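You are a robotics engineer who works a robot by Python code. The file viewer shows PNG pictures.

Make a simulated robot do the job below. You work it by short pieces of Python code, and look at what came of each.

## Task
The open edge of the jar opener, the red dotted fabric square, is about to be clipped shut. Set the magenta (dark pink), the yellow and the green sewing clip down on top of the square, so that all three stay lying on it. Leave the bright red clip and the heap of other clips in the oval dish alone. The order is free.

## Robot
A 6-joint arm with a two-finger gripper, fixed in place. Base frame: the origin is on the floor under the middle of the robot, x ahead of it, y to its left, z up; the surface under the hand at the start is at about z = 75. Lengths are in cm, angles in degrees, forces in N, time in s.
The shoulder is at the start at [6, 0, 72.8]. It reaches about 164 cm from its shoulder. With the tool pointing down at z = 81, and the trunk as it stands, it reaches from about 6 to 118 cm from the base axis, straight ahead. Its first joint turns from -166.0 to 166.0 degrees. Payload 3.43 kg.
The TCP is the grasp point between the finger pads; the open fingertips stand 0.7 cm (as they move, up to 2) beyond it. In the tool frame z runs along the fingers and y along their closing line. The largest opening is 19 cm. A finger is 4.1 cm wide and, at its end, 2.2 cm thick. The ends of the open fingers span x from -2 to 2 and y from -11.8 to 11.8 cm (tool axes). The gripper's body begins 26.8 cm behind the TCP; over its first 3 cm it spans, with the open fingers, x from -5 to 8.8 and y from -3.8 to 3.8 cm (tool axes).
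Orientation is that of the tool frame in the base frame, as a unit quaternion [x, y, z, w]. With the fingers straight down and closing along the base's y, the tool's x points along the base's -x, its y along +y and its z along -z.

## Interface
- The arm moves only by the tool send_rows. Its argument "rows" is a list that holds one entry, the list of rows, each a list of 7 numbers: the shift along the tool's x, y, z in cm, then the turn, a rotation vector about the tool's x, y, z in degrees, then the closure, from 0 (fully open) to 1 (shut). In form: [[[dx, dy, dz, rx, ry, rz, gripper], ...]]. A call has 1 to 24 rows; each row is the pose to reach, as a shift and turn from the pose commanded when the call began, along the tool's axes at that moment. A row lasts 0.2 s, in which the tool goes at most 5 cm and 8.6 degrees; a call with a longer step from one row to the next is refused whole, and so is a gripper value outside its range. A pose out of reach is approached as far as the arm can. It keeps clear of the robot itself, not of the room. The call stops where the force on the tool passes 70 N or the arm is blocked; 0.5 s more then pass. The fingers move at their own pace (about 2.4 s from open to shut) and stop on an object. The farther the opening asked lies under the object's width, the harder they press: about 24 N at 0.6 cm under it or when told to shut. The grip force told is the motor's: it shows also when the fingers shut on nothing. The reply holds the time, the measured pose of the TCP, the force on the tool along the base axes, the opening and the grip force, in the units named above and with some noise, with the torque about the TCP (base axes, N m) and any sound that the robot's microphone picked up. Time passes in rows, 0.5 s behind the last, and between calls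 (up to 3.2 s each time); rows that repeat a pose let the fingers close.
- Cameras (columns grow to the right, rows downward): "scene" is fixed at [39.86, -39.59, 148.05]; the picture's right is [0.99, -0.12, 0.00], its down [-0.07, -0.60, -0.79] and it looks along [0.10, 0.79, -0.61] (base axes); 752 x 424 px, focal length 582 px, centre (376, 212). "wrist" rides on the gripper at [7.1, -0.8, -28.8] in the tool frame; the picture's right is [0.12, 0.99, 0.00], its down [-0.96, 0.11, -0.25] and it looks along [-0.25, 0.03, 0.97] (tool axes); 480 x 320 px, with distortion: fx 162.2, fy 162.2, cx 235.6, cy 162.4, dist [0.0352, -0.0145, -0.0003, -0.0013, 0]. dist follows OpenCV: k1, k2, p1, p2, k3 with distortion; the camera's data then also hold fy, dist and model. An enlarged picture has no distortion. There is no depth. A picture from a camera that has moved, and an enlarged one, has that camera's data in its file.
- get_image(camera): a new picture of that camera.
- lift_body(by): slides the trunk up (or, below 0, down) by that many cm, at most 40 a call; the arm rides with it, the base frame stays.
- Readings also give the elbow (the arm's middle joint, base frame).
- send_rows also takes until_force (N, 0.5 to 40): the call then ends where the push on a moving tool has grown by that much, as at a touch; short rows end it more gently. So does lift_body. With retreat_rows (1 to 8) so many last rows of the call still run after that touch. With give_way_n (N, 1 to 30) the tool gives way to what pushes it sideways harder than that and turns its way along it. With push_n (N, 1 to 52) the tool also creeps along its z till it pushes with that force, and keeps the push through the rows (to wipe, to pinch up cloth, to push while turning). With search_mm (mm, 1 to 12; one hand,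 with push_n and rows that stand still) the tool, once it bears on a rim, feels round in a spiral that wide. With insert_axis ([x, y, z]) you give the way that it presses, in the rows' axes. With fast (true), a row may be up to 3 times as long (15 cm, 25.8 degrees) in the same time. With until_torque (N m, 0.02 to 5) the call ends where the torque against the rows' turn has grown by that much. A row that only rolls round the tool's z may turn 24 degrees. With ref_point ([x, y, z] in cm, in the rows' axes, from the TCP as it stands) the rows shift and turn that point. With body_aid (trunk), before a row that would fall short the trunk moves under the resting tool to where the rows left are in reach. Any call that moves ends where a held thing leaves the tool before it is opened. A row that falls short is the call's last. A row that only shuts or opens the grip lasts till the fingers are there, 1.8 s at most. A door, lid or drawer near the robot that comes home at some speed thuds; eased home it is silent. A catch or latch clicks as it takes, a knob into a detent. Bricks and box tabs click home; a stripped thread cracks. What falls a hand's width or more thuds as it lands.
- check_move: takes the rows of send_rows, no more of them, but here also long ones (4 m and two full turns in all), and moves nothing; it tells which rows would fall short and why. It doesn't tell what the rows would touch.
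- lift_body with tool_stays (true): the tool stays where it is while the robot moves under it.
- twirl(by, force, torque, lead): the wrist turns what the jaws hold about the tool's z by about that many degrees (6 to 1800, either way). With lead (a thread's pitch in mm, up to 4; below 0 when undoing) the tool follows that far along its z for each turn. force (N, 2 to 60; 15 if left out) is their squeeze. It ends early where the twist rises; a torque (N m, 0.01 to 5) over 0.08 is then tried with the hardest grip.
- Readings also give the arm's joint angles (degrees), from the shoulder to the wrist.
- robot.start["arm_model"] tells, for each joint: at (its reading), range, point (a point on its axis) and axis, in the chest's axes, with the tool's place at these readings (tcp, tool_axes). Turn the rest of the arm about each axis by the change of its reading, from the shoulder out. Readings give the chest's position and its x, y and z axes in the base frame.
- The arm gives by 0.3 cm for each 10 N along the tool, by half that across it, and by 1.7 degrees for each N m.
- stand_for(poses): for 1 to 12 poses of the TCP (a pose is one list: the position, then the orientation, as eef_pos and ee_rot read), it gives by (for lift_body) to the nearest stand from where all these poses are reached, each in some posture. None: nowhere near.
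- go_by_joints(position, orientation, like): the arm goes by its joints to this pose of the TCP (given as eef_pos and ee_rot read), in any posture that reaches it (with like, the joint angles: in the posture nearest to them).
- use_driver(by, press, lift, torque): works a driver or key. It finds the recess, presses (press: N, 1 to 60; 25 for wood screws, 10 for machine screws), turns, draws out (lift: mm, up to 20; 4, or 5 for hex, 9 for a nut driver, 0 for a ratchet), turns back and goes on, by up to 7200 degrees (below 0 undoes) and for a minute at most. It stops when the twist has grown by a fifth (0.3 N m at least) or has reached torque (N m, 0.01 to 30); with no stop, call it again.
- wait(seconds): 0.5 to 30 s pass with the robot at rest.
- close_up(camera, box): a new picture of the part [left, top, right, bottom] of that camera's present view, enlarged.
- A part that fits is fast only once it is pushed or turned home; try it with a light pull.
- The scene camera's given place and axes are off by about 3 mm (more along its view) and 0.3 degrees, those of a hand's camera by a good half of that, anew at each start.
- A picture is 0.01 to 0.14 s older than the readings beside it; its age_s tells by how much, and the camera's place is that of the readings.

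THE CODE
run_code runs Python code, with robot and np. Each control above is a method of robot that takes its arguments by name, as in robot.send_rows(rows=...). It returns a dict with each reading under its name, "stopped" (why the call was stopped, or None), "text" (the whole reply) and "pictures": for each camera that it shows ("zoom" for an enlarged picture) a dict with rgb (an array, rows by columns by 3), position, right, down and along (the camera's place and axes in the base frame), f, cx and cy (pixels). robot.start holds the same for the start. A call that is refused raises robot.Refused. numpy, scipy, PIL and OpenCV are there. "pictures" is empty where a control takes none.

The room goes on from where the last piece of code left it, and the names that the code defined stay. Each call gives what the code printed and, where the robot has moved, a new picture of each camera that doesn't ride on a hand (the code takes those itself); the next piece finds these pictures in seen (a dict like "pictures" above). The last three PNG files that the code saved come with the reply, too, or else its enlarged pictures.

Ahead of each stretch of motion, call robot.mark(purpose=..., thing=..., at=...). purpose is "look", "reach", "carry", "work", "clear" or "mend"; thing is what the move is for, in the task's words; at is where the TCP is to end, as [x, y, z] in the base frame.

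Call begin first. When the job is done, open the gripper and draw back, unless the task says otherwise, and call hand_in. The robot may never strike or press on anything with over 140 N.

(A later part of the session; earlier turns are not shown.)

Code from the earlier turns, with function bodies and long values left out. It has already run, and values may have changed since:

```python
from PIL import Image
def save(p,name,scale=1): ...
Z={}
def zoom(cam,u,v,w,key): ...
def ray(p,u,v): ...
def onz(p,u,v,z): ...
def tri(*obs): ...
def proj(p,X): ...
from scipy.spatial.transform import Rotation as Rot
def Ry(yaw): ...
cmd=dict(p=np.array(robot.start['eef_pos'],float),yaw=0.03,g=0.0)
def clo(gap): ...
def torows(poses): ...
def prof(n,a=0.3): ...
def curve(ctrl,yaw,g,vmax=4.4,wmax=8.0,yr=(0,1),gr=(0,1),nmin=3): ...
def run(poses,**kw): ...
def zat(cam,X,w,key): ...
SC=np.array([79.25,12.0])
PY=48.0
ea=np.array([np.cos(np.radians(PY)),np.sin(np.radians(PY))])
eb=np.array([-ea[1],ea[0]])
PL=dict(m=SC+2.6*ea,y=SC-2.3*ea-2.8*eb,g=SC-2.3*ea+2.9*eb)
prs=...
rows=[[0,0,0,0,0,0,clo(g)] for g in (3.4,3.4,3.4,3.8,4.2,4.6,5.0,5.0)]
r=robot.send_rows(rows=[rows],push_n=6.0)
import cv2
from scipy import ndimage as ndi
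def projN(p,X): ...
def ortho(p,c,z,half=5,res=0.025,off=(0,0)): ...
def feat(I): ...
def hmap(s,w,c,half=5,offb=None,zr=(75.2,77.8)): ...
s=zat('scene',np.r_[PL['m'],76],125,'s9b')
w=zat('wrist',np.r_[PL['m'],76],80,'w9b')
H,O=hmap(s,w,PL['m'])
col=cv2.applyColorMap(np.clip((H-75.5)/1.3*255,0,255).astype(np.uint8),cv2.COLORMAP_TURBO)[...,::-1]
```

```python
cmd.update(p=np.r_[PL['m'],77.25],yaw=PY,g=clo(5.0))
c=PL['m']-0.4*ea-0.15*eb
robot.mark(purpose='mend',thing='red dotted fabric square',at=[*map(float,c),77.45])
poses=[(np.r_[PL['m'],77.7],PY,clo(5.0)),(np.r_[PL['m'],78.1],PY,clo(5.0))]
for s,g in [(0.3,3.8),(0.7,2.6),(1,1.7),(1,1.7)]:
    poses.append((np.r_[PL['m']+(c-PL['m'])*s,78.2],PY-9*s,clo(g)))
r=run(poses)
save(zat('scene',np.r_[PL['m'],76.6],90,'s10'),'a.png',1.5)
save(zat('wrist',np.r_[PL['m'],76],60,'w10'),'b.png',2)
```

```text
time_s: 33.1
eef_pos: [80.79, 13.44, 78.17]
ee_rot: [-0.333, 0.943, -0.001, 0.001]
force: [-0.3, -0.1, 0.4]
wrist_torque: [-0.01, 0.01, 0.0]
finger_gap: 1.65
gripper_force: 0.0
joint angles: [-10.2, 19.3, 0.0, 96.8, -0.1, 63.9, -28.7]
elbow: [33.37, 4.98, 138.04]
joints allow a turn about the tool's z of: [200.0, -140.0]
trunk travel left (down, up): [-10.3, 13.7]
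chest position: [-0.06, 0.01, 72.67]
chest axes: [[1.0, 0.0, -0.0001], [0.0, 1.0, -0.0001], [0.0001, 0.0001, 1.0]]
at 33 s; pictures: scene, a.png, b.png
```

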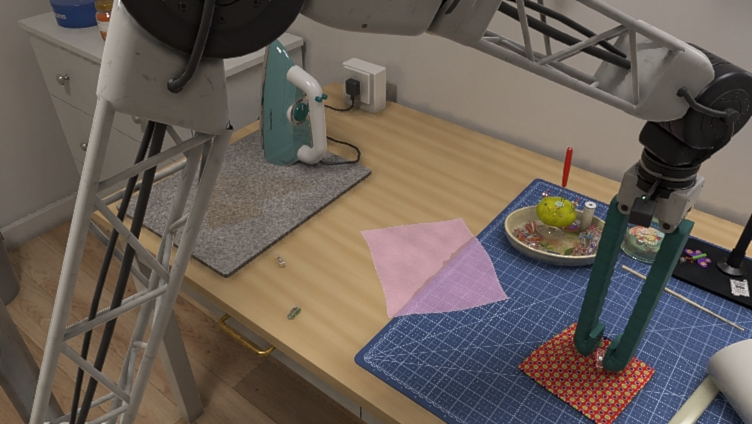

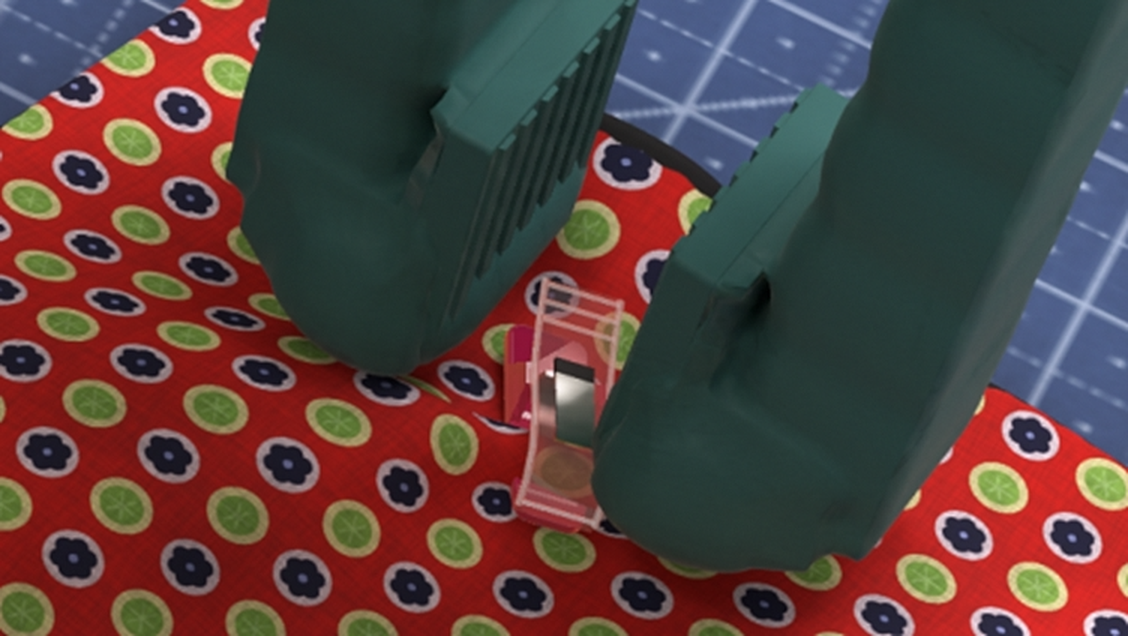

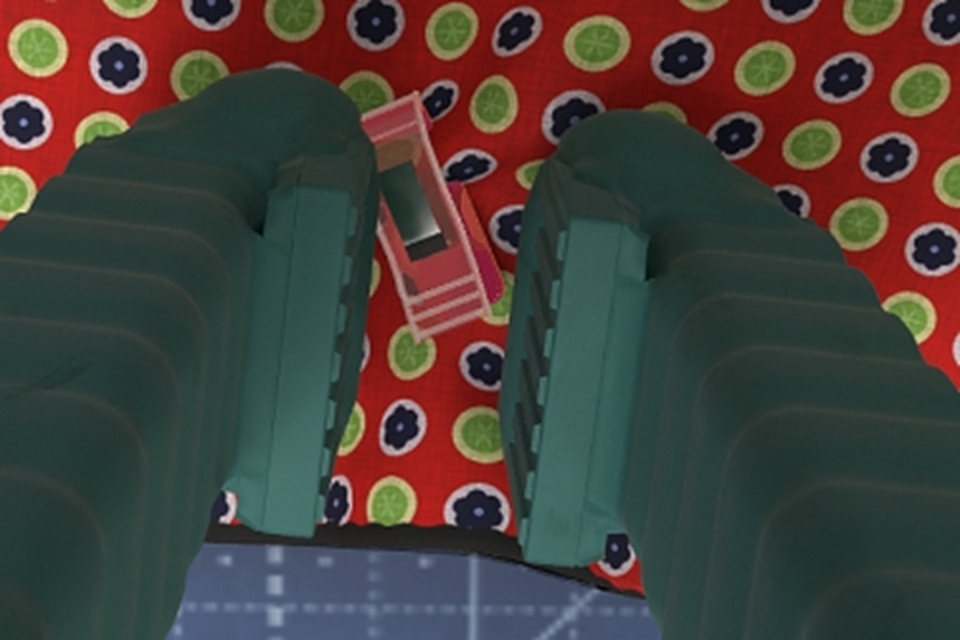

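```python
save(zat('scene',np.r_[SC,76],200,'s11'),'a.png',2)
a=zat('scene',np.r_[PL['m']-1.0*ea-0.5*eb,76.4],44,'s11z');b=zat('wrist',np.r_[PL['m']-1.0*ea-0.7*eb,76.3],30,'w11z')
Image.fromarray(np.hstack([np.asarray(Image.fromarray(a['rgb'][:,126:626]).resize((944,800),Image.LANCZOS)),np.asarray(Image.fromarray(b['rgb'][:,80:400]).resize((800,800),Image.LANCZOS))])).save('b.png')
save(zat('wrist',np.r_[SC,76],170,'w11'),'c.png',2)
```

```text
at 33 s; pictures: a.png, b.png, c.png
```

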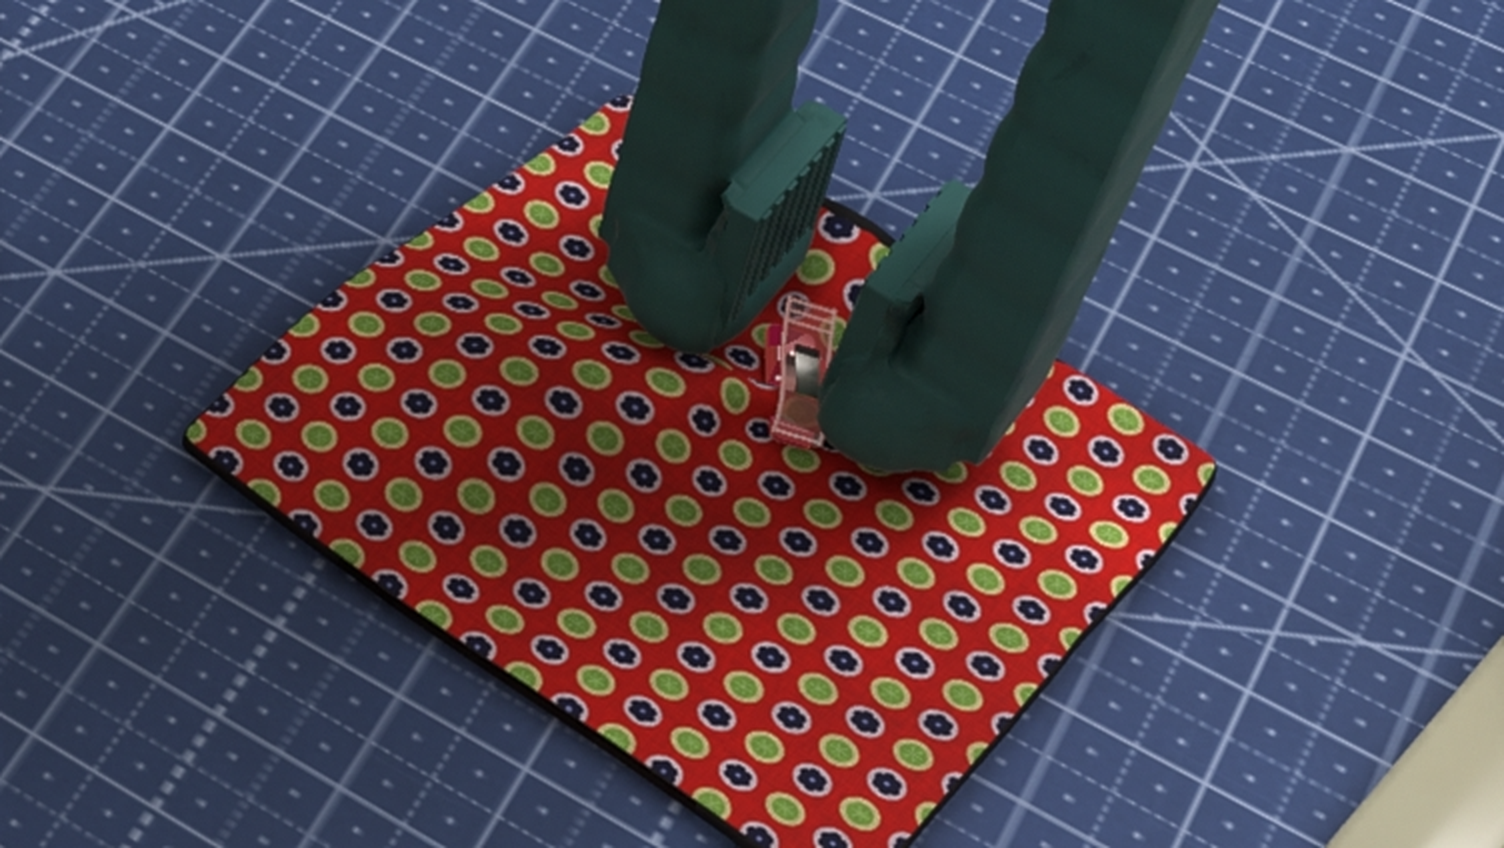

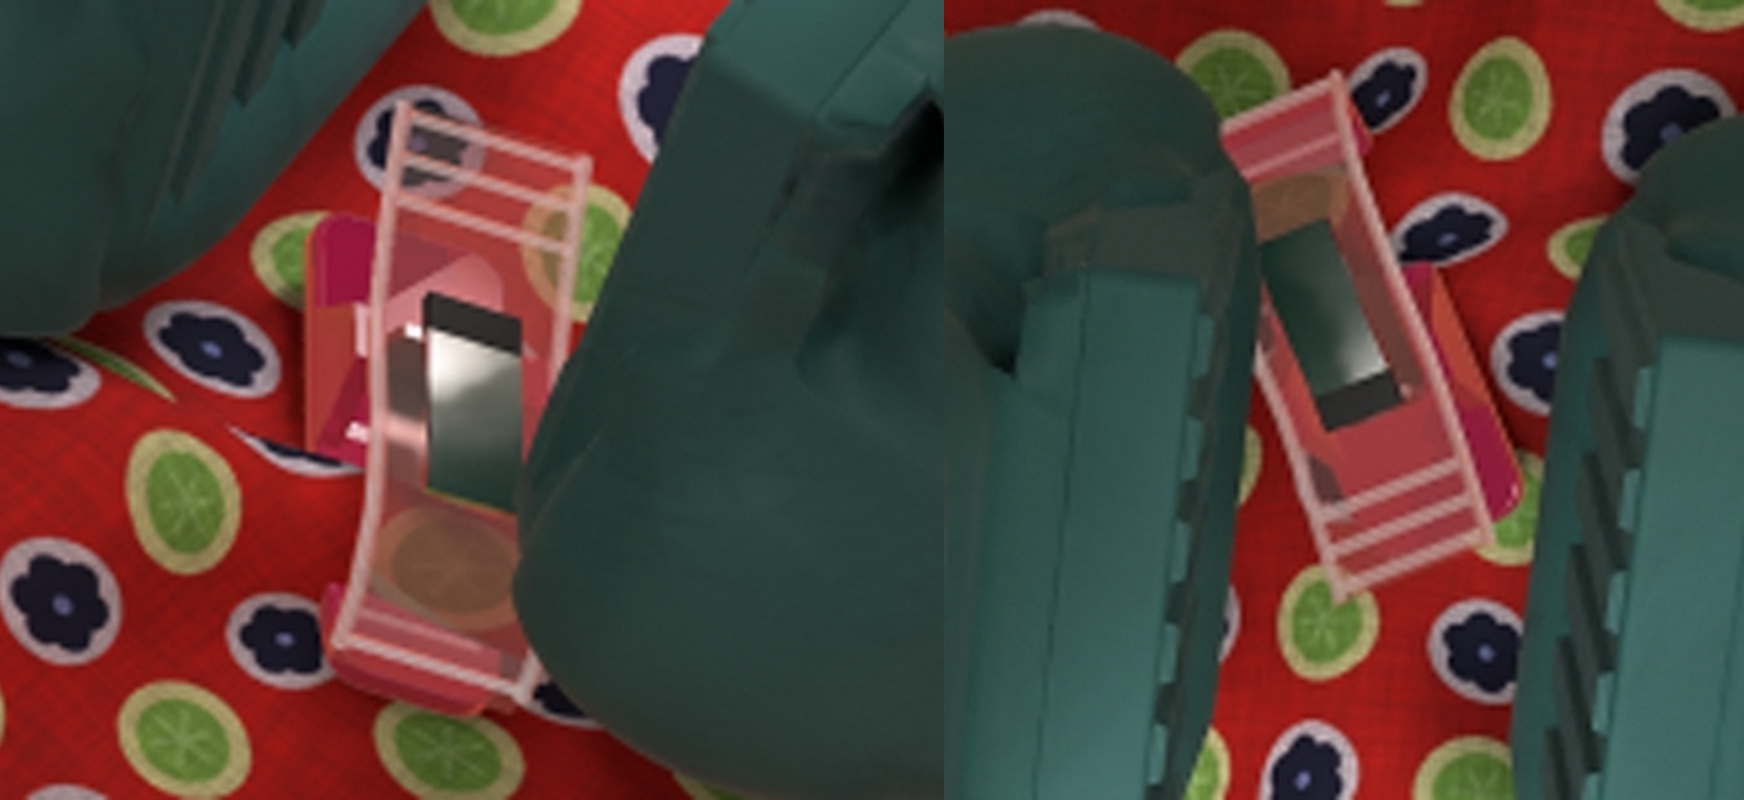

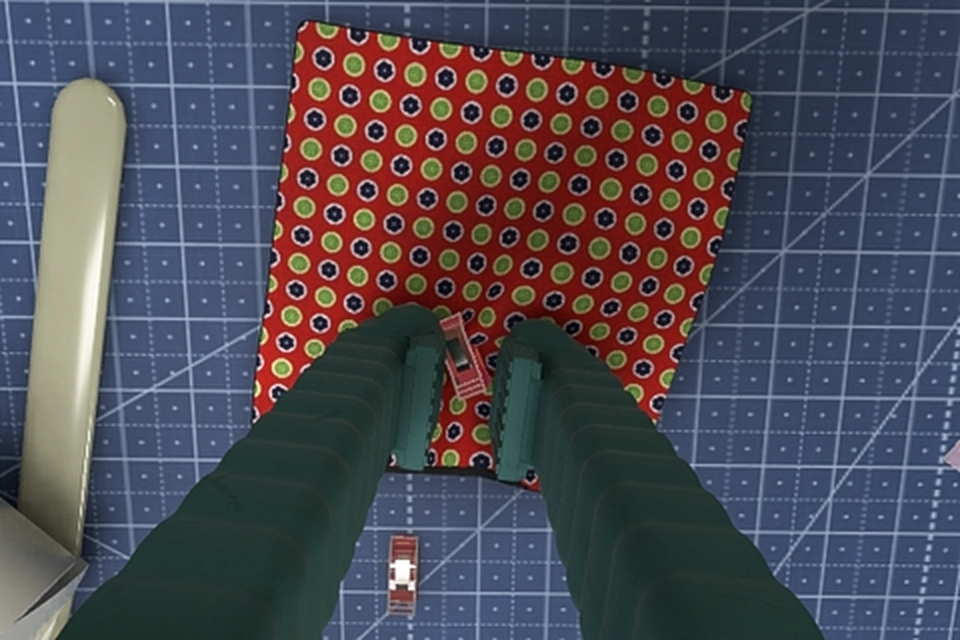

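```python
def sz(x,y): return (Z['s11z'],126+x*500/944,y*424/800)
def wz(x,y): return (Z['w11z'],80+(x-944)*0.4,y*0.4)
M=Rot.from_quat(r['ee_rot']).as_matrix();E=np.array(r['eef_pos'])
for n,a,b in [('nose+b',(335,640),(1338,72)),('rear+b',(403,100),(1490,542)),('rear-b',(590,158),(1338,603)),('base rear+b',(315,222),(1520,495)),('dot',(283,638),(1383,92)),('dotg',(185,502),(1499,97)),('dotg jaw',(445,568),(1298,205)),('dot',(212,350),(1550,361)),('dot',(424,145),(1484,653)),('dotg',(447,748),(1232,85)),('dot',(62,604),(1672,131)),('spr',(425,293),(1400,398)),('pad-b',(812,130),(1085,272))]:
    x,e=tri(sz(*a),wz(*b));print(n,x,'tool',M.T@(x-E),e[0])
print(tri((Z['s10'],490/1.5,152/1.5),(Z['w10'],567/2,218/2)),tri((Z['s10'],676/1.5,252/1.5),(Z['w10'],352/2,190/2)))
for t in (tri((Z['s10'],490/1.5,152/1.5),(Z['w10'],567/2,218/2)),tri((Z['s10'],676/1.5,252/1.5),(Z['w10'],352/2,190/2))): print(M.T@(t[0]-E))
s=zat('scene',np.r_[PL['m'],76],125,'s9b');w=zat('wrist',np.r_[PL['m']-2*ea,76],100,'w9b')
H,O=hmap(s,w,PL['m']-2*ea,offb=0.3)
col=cv2.applyColorMap(np.clip((H-75.5)/1.6*255,0,255).astype(np.uint8),cv2.COLORMAP_TURBO)[...,::-1]
Image.fromarray(np.hstack([O.astype(np.uint8),col])).resize((1600,800)).save('a.png')
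```

```text
nose+b [79.43 11.4  76.49] tool [ 2.34 -0.72  1.68] 0.114
rear+b [80.52 13.73 77.64] tool [0.03 0.4  0.53] 0.108
rear-b [81.4  13.42 77.45] tool [-0.46 -0.4   0.72] 0.099
base rear+b [80.38 13.85 76.55] tool [0.06 0.59 1.62] 0.115
dot [79.37 11.7  76.13] tool [ 2.21 -0.46  2.03] 0.113
dotg [78.86 12.09 76.78] tool [2.35 0.17 1.39] 0.102
dotg jaw [80.13 11.77 76.49] tool [ 1.56 -0.88  1.68] 0.091
dot [79.78 13.49 76.08] tool [0.76 0.68 2.09] 0.111
dot [81.22 14.4  76.38] tool [-0.93  0.49  1.79] 0.094
dotg [79.98 11.08 75.98] tool [ 2.12 -1.32  2.19] 0.104
dot [78.68 12.97 75.08] tool [1.94 0.97 3.09] 0.192
spr [80.37 12.87 77.21] tool [ 0.69 -0.17  0.96] 0.115
pad-b [80.45 10.78 81.01] tool [ 1.93 -1.86 -2.83] 0.098
(array([78.68, 12.95, 81.08]), [0.129, 0.129]) (array([80.05, 11.16, 81.28]), [0.072, 0.072])
[ 1.95  0.94 -2.92]
[ 2.   -1.31 -3.1 ]
at 33 s; pictures: a.png
```

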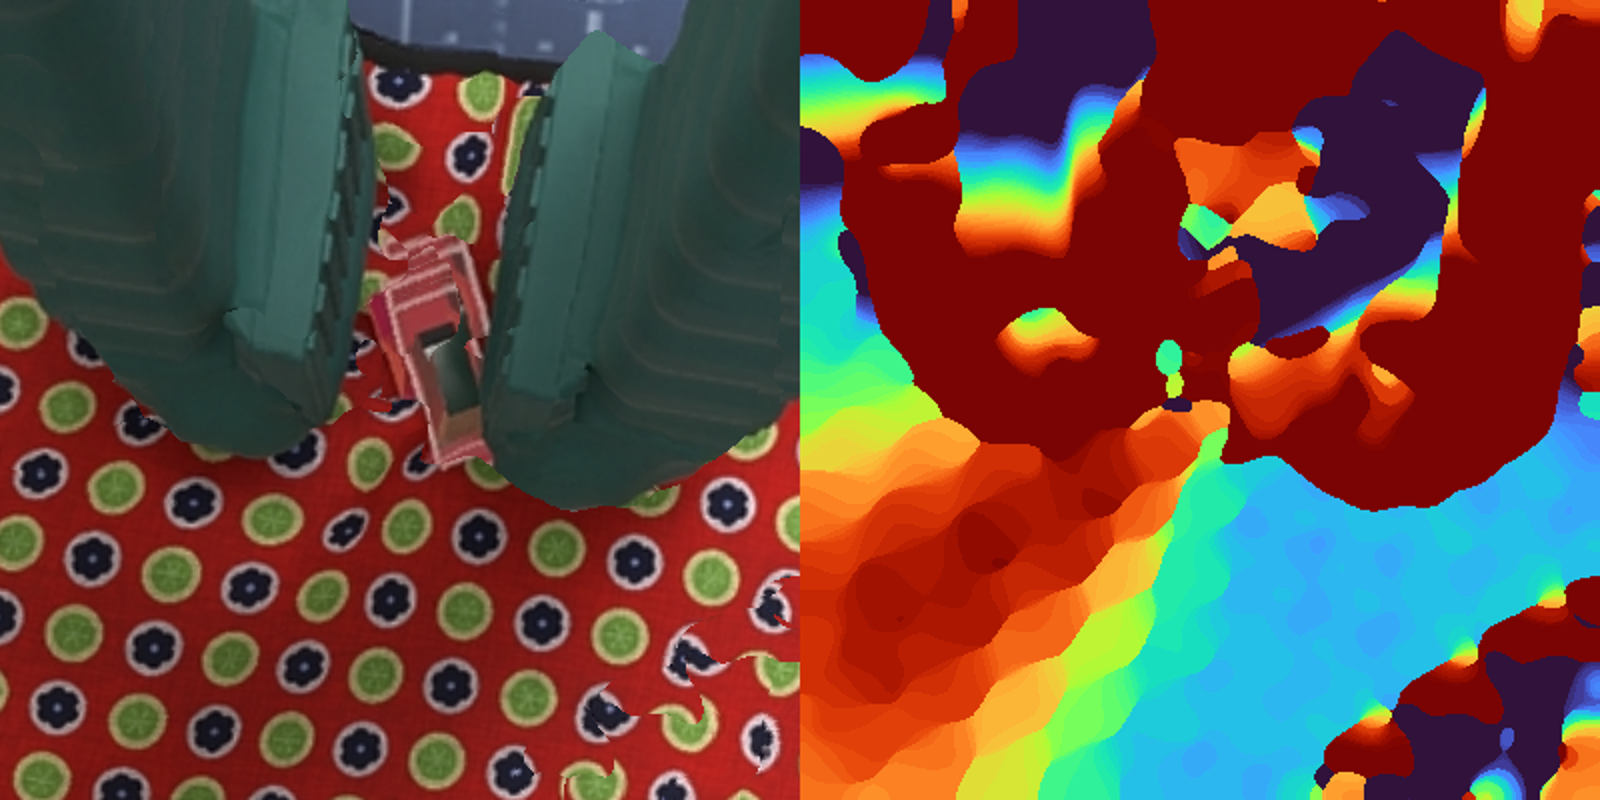

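```python
c2=cmd['p'][:2]+(M@np.array([1.15,-0.4,0]))[:2]
robot.mark(purpose='mend',thing='red dotted fabric square',at=[*map(float,c2),77.45])
p0=cmd['p'].copy();y0=cmd['yaw']
poses=[(np.r_[p0[:2]+(c2-p0[:2])*s,z],y0+(60-y0)*s,clo(1.7)) for s,z in [(0.05,78.6),(0.25,79.1),(0.55,79.45),(0.85,79.6),(1,79.6)]]
r=run(poses)
save(zat('scene',np.r_[SC,76],200,'s12'),'a.png',2)
save(zat('wrist',np.r_[c2,76],60,'w12'),'b.png',2)
save(zat('scene',np.r_[c2,76.5],60,'s12z'),'c.png',1.5)
```

```text
time_s: 34.7
eef_pos: [80.29, 12.51, 79.72]
ee_rot: [-0.501, 0.865, 0.0, 0.002]
force: [0.0, 0.0, 0.0]
wrist_torque: [-0.02, 0.02, 0.03]
finger_gap: 1.65
gripper_force: 0.1
joint angles: [-9.4, 18.2, 0.0, 96.8, 0.2, 64.8, -50.9]
elbow: [32.08, 4.42, 138.09]
joints allow a turn about the tool's z of: [220.0, -120.0]
trunk travel left (down, up): [-10.3, 13.7]
chest position: [-0.06, 0.01, 72.67]
chest axes: [[1.0, 0.0, -0.0001], [0.0, 1.0, -0.0001], [0.0001, 0.0001, 1.0]]
at 35 s; pictures: scene, a.png, b.png, c.png
```

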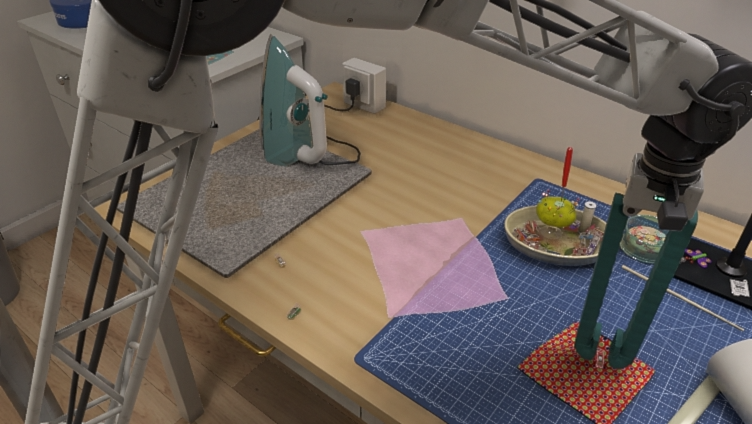

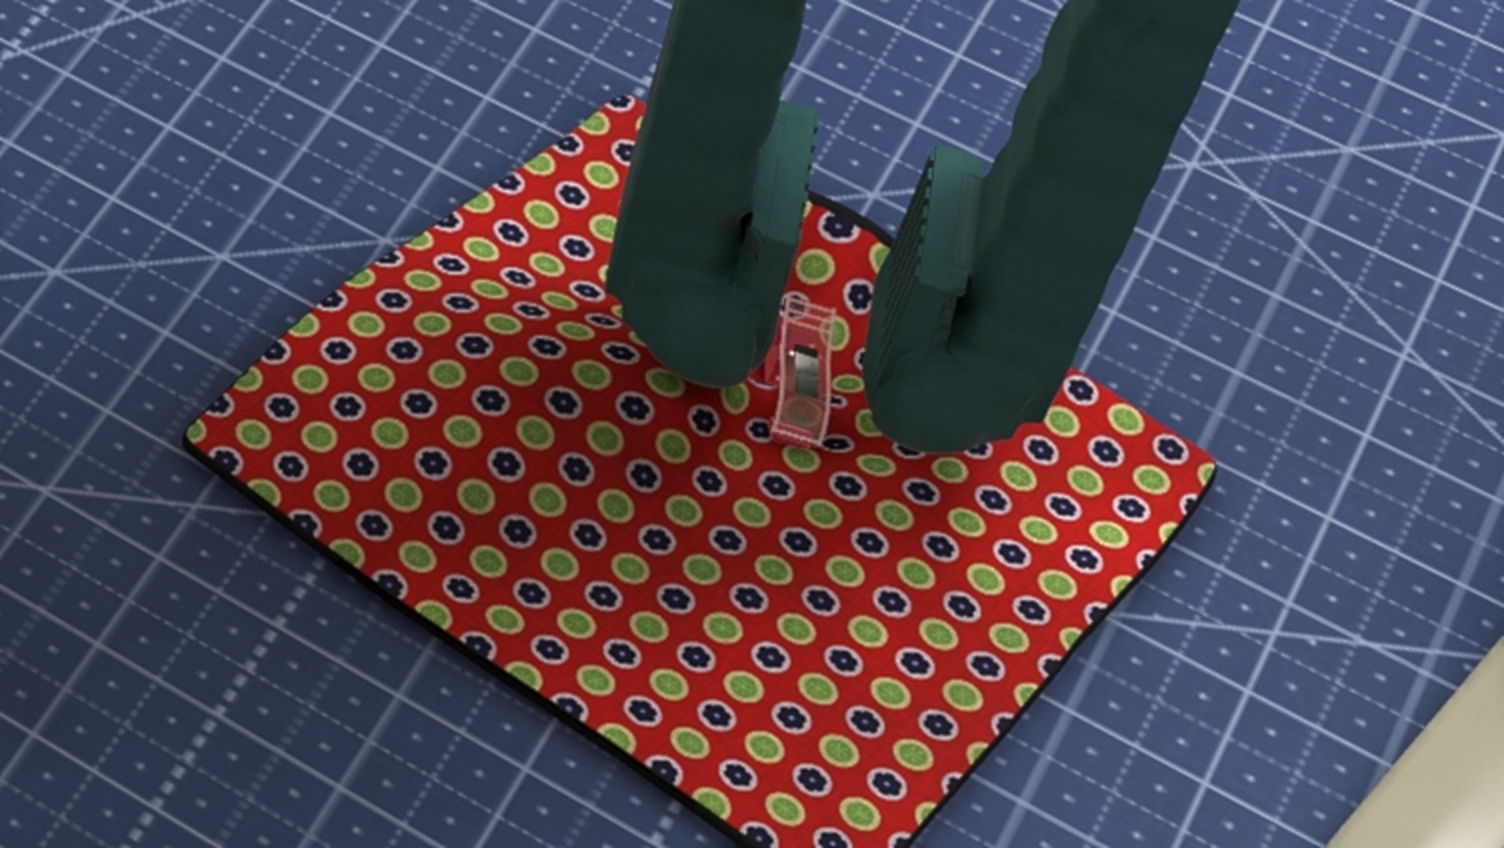

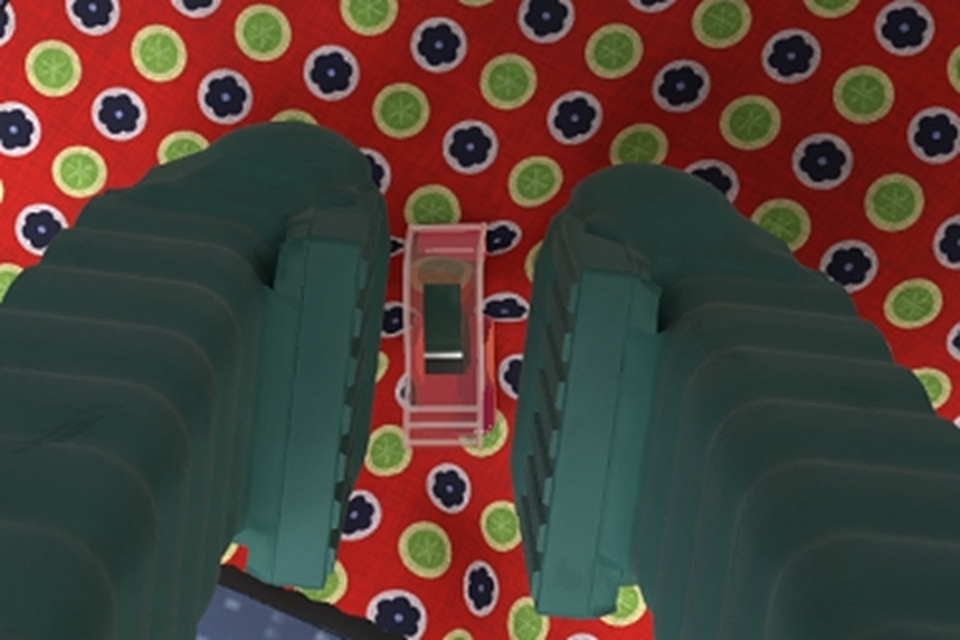

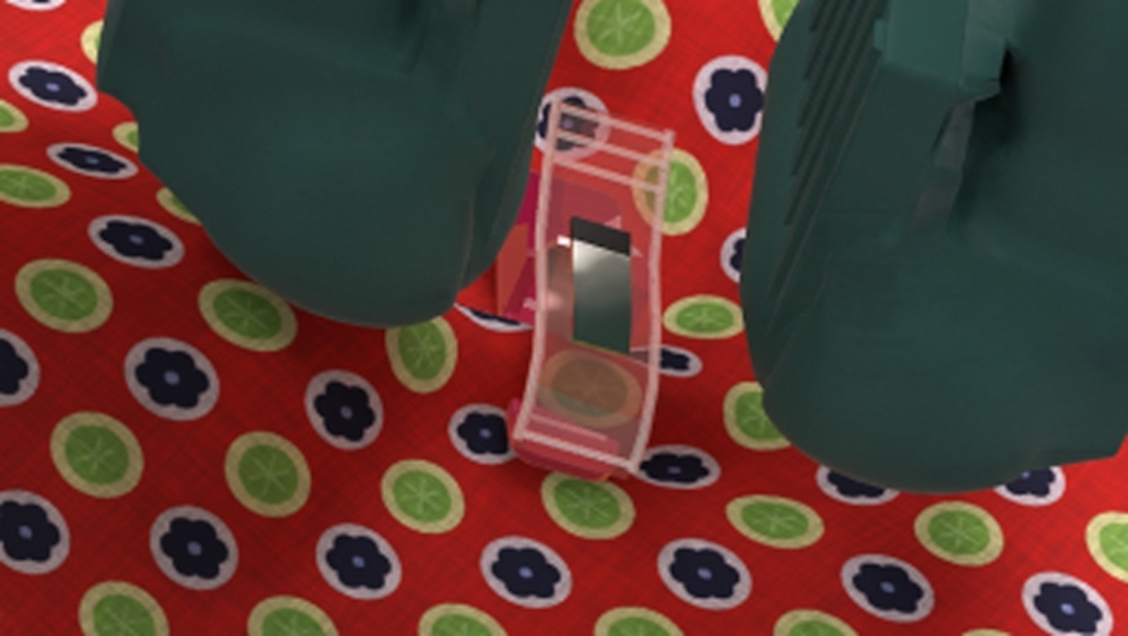

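```python
M=Ry(cmd['yaw']);c3=cmd['p'][:2]+(M@np.array([0.2,-0.05,0]))[:2]
robot.mark(purpose='mend',thing='red dotted fabric square',at=[*map(float,c3),77.45])
p0=cmd['p'].copy()
poses=[(np.r_[p0[:2]+(c3-p0[:2])*s,z],60+2*s,clo(1.7)) for s,z in [(0.3,79.3),(0.7,78.8),(1,78.3),(1,77.9),(1,77.6)]]
r=run(poses)
a=zat('wrist',np.r_[c3,76],60,'w13')
rows=[[0,0,0,0,0,0,clo(g)] for g in (1.7,1.7,1.7,1.7,2.1,2.5,2.9,3.3,3.3)]
r=robot.send_rows(rows=[rows],push_n=14.0);print(r['text'])
cmd['g']=clo(3.3)
save(zat('scene',np.r_[SC,76],200,'s14'),'a.png',2)
b=zat('wrist',np.r_[c3,76],60,'w14')
Image.fromarray(np.hstack([a['rgb'],b['rgb']])).resize((1728,576),Image.LANCZOS).save('b.png')
save(zat('scene',np.r_[c3,76.5],60,'s14z'),'c.png',1.5)
```

```text
time_s: 35.9
eef_pos: [80.14, 12.21, 77.57]
ee_rot: [-0.513, 0.858, 0.001, 0.002]
force: [-1.0, -0.7, 1.1]
wrist_torque: [0.01, 0.02, -0.01]
finger_gap: 1.65
gripper_force: 0.1
joint angles: [-9.3, 18.7, 0.0, 98.4, 0.2, 62.7, -52.6]
elbow: [32.59, 4.48, 138.38]
joints allow a turn about the tool's z of: [220.0, -120.0]
trunk travel left (down, up): [-10.3, 13.7]
chest position: [-0.06, 0.01, 72.67]
chest axes: [[1.0, 0.0, -0.0001], [0.0, 1.0, -0.0001], [0.0001, 0.0001, 1.0]]
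time_s: 39.1
eef_pos: [80.17, 12.15, 77.58]
ee_rot: [-0.515, 0.857, 0.001, 0.001]
force: [-2.0, 0.4, 12.7]
mean force: [0.07, -0.17, 13.28]
wrist_torque: [-0.06, 0.04, 0.0]
finger_gap: 3.16
gripper_force: 0.1
joint angles: [-9.2, 18.8, 0.0, 98.4, 0.2, 62.7, -52.7]
elbow: [32.97, 4.48, 138.4]
joints allow a turn about the tool's z of: [220.0, -120.0]
trunk travel left (down, up): [-10.3, 13.7]
chest position: [-0.09, 0.01, 72.67]
chest axes: [[1.0, 0.0001, 0.0002], [-0.0001, 1.0, 0.0], [-0.0002, 0.0, 1.0]]
at 39 s; pictures: scene, a.png, b.png, c.png
```

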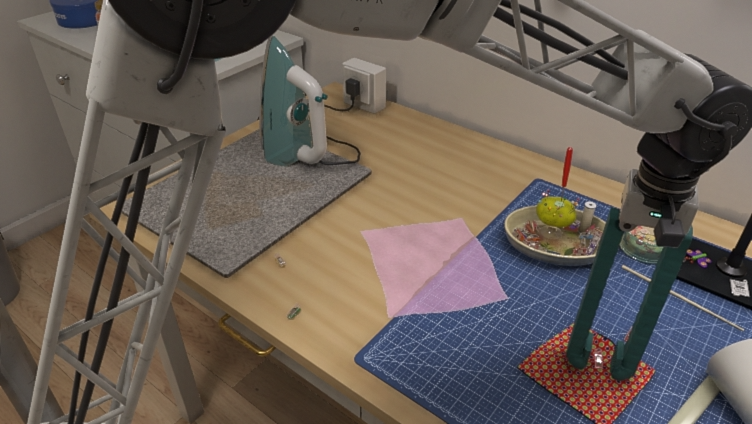

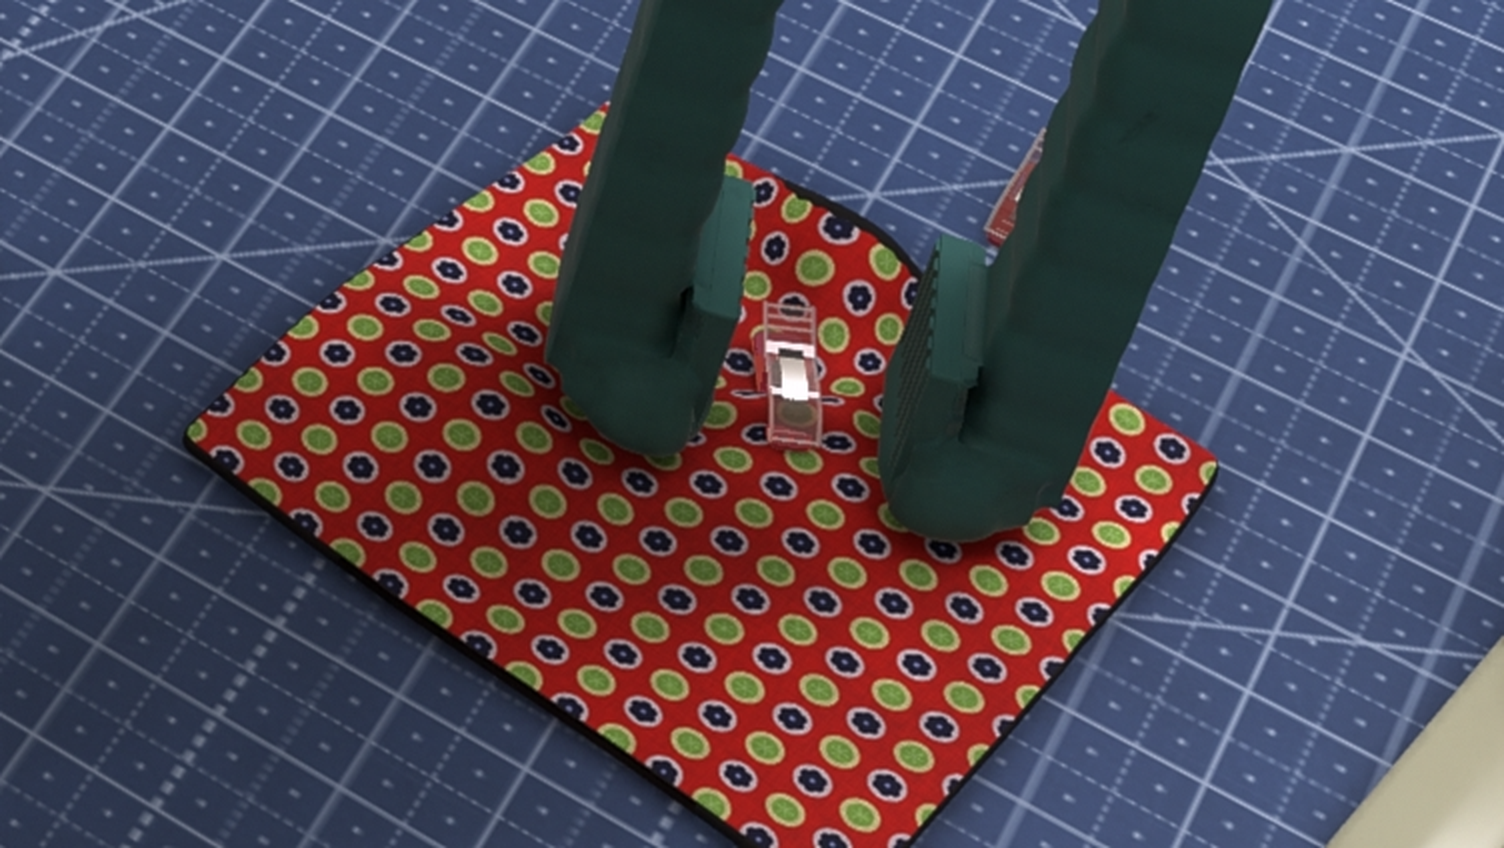

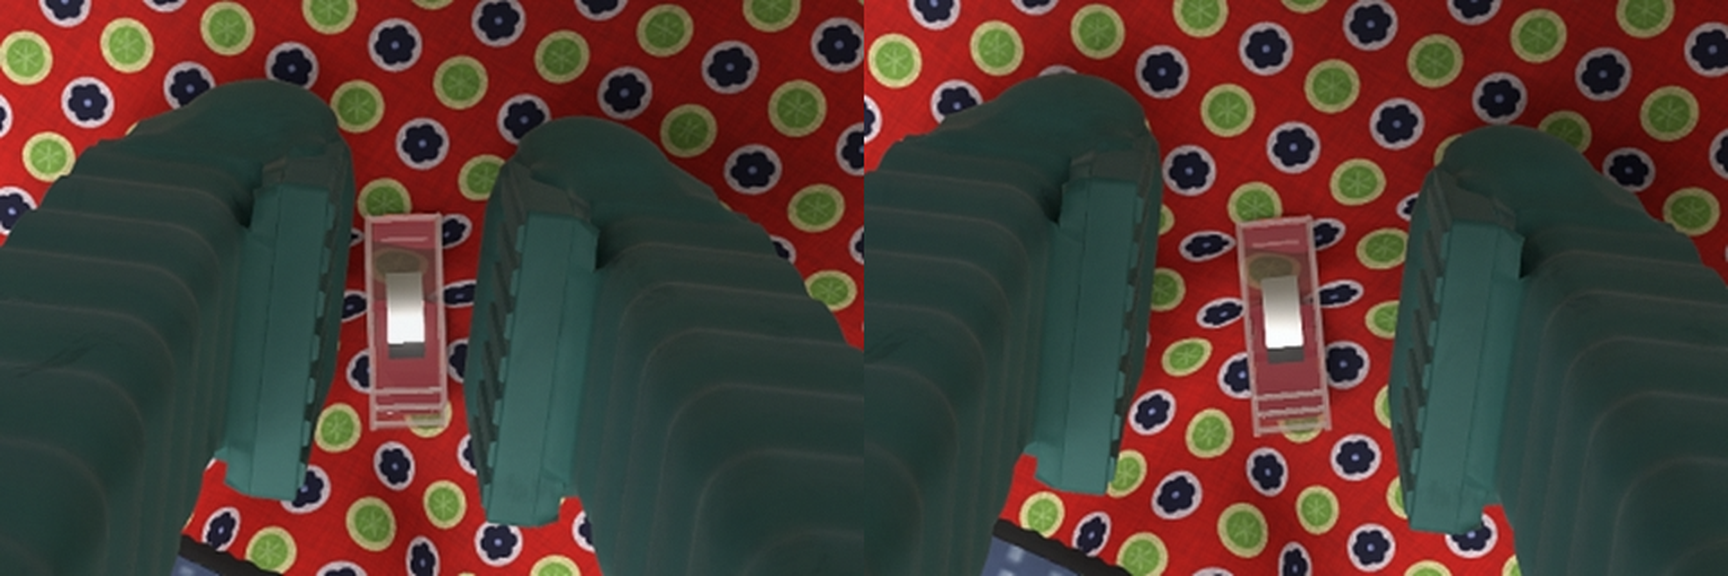

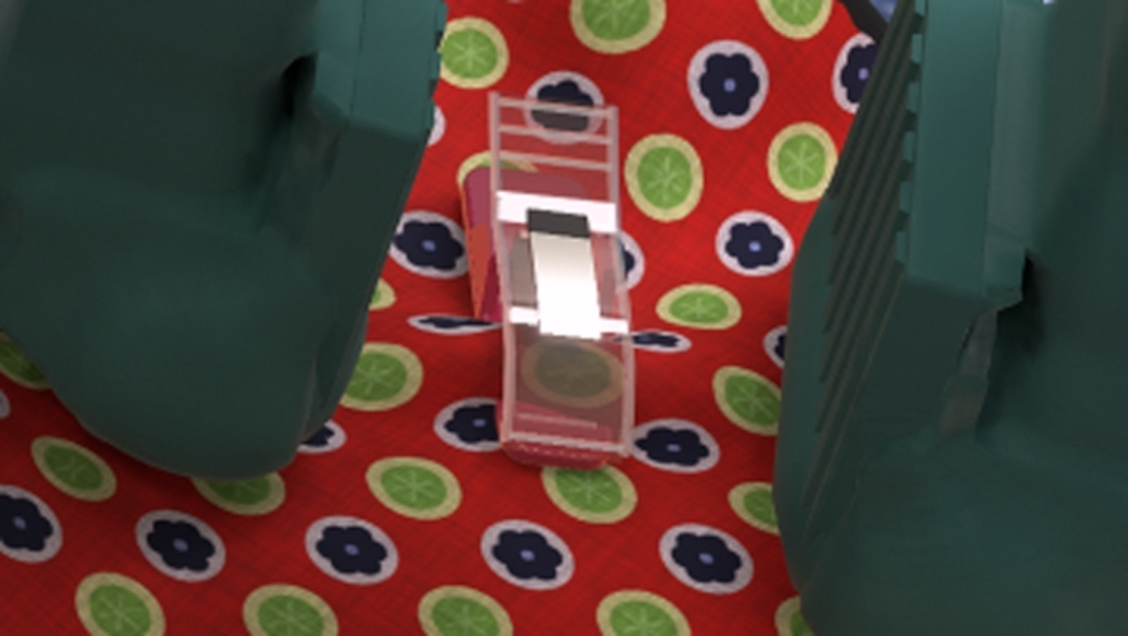

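```python
ea0,eb0=ea.copy(),eb.copy()
def setax(y):
    global ea,eb
    ea=np.array([np.cos(np.radians(y)),np.sin(np.radians(y))]);eb=np.array([-ea[1],ea[0]])
M=Rot.from_quat(r['ee_rot']).as_matrix();E=np.array(r['eef_pos'])
def sz(x,y): return (Z['s14z'],x/1.5,y/1.5)
def wz(x,y): return (Z['w14'],(x-864)/1.8,y/1.8)
for n,a,b in [('nose+',(505,437),(1311,216)),('nose-',(632,455),(1238,223)),('rear+',(491,92),(1331,429)),('rear-',(615,105),(1255,436)),('d',(676,447),(1205,245)),('d',(652,341),(1220,312)),('d',(455,323),(1337,293)),('d',(480,423),(1323,235)),('gj',(572,372),(1272,270)),('g',(698,306),(1186,357)),('g',(378,375),(1382,247)),('g',(413,487),(1357,181)),('g',(589,492),(1255,203)),('d',(428,245),(1345,364)),('d',(754,245),(1151,411)),('g',(664,177),(1208,433)),('d',(527,554),(1293,147)),('d',(706,559),(1189,170)),('d',(729,85),(1176,494)),('g',(750,400),(1162,289))]:
    x,e=tri(sz(*a),wz(*b));print(n,b,x,'tool',M.T@(x-E),e[0])
a=zat('scene',np.r_[c3,76.2],40,'s14y');b=zat('wrist',np.r_[c3,76.2],28,'w14y')
Image.fromarray(np.hstack([np.asarray(Image.fromarray(a['rgb'][:,126:626]).resize((944,800),Image.LANCZOS)),np.asarray(Image.fromarray(b['rgb'][:,80:400]).resize((800,800),Image.LANCZOS))])).save('b.png')
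```

```text
nose+ (1311, 216) [79.52 11.54 75.99] tool [0.85 0.29 1.59] 0.098
nose- (1238, 223) [80.46 11.27 75.97] tool [ 0.65 -0.67  1.6 ] 0.085
rear+ (1331, 429) [80.23 14.05 77.09] tool [-1.7   0.84  0.5 ] 0.098
rear- (1255, 436) [81.17 13.78 77.12] tool [-1.9  -0.12  0.47] 0.108
d (1205, 245) [80.98 11.44 75.76] tool [ 0.25 -1.05  1.82] 0.106
d (1220, 312) [81.11 12.32 75.96] tool [-0.59 -0.76  1.62] 0.102
d (1337, 293) [79.57 12.64 76.02] tool [-0.14  0.76  1.56] 0.104
d (1323, 235) [79.49 11.87 75.75] tool [0.57 0.47 1.83] 0.081
gj (1272, 270) [80.25 12.   76.11] tool [ 0.1  -0.14  1.47] 0.095
g (1186, 357) [81.8  12.8  75.69] tool [-1.34 -1.14  1.89] 0.111
g (1382, 247) [78.79 12.29 75.91] tool [0.52 1.28 1.67] 0.104
g (1357, 181) [78.79 11.4  75.62] tool [1.31 0.87 1.96] 0.115
g (1255, 203) [80.16 11.18 75.65] tool [ 0.87 -0.45  1.93] 0.11
d (1345, 364) [79.85 13.67 75.68] tool [-1.19  0.99  1.91] 0.094
d (1151, 411) [82.53 13.33 75.69] tool [-2.15 -1.53  1.89] 0.113
g (1208, 433) [81.87 13.81 76.07] tool [-2.26 -0.72  1.52] 0.113
d (1293, 147) [79.41 10.66 75.65] tool [ 1.68 -0.03  1.93] 0.112
d (1189, 170) [80.81 10.44 75.66] tool [ 1.22 -1.37  1.91] 0.108
d (1176, 494) [82.52 14.3  76.55] tool [-3.   -1.07  1.04] 0.102
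g (1162, 289) [81.74 11.77 75.82] tool [-0.4  -1.56  1.76] 0.1
at 39 s; pictures: b.png
```

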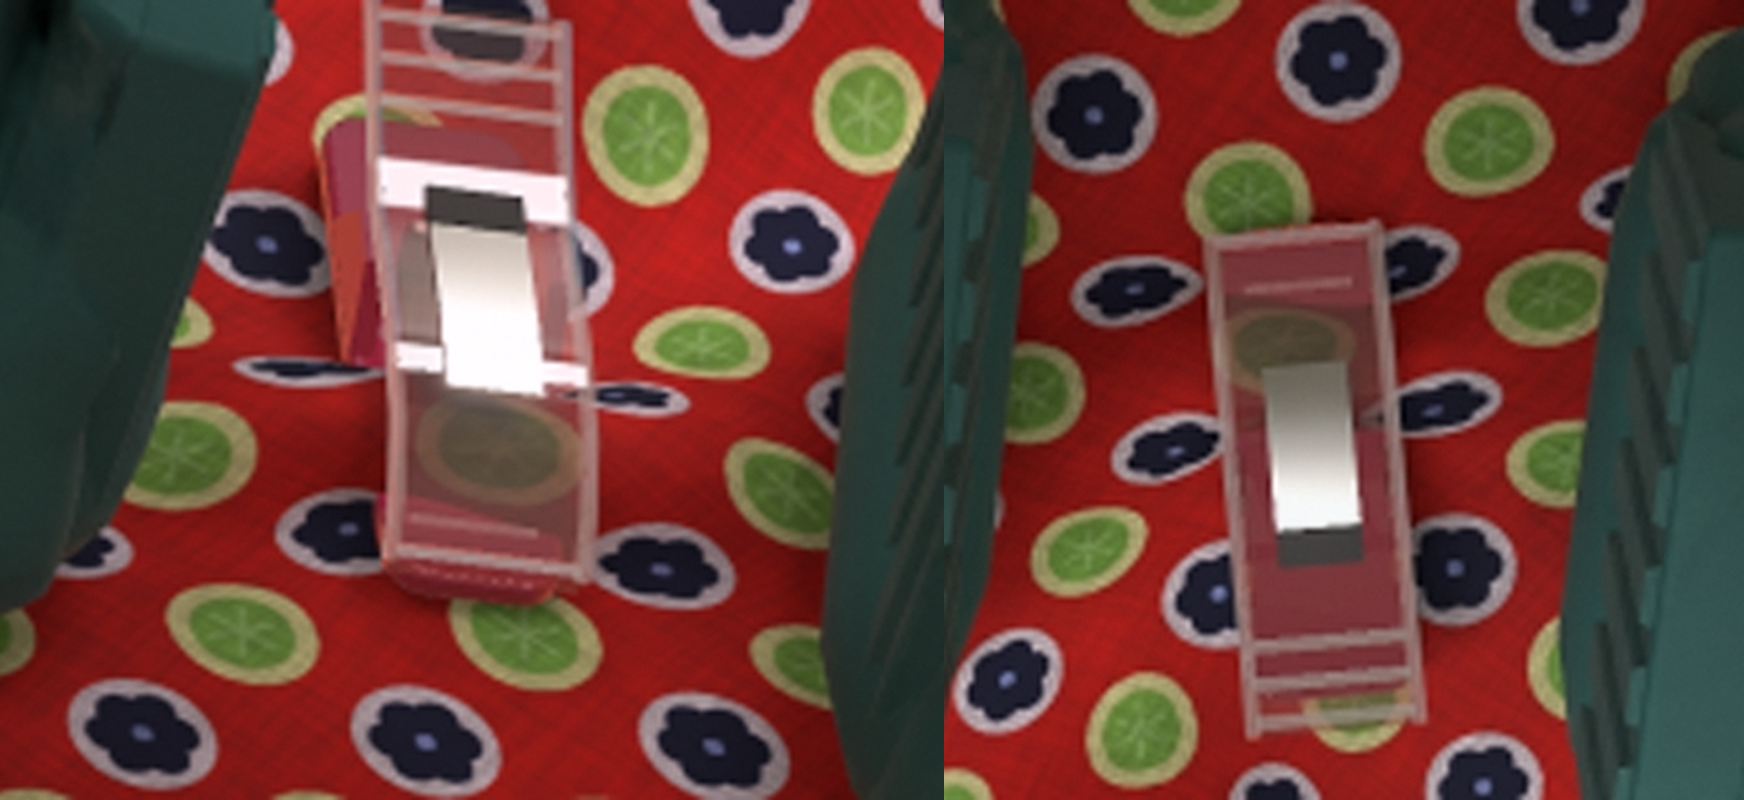

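```python
robot.mark(purpose='mend',thing='magenta sewing clip',at=(E+M@np.array([0,-1.0,0])).tolist())
rows=[[0,-(3.2-g)/2,0,0,0,0,clo(g-0.1)] for g in (2.9,2.5,2.1,2.1)]
r=robot.send_rows(rows=[rows]);print(r['text'])
cmd['g']=clo(2.0)
a=zat('scene',np.r_[c3,76.5],60,'s15z');b=zat('wrist',np.r_[c3,76.2],40,'w15y')
save(zat('scene',np.r_[SC,76],200,'s15'),'a.png',2);save(b,'b.png',2);save(a,'c.png',1.5)
```

```text
time_s: 40.1
eef_pos: [80.6, 11.89, 77.51]
ee_rot: [-0.514, 0.858, 0.002, 0.002]
force: [-5.5, 1.3, 13.3]
wrist_torque: [-0.05, 0.1, 0.03]
finger_gap: 2.07
gripper_force: 2.1
joint angles: [-9.0, 19.1, 0.0, 97.9, 0.3, 62.9, -53.0]
elbow: [33.13, 4.13, 138.09]
joints allow a turn about the tool's z of: [220.0, -120.0]
trunk travel left (down, up): [-10.3, 13.7]
chest position: [-0.09, 0.01, 72.67]
chest axes: [[1.0, 0.0002, 0.0003], [-0.0002, 1.0, -0.0001], [-0.0003, 0.0001, 1.0]]
at 40 s; pictures: scene, a.png, b.png, c.png
```

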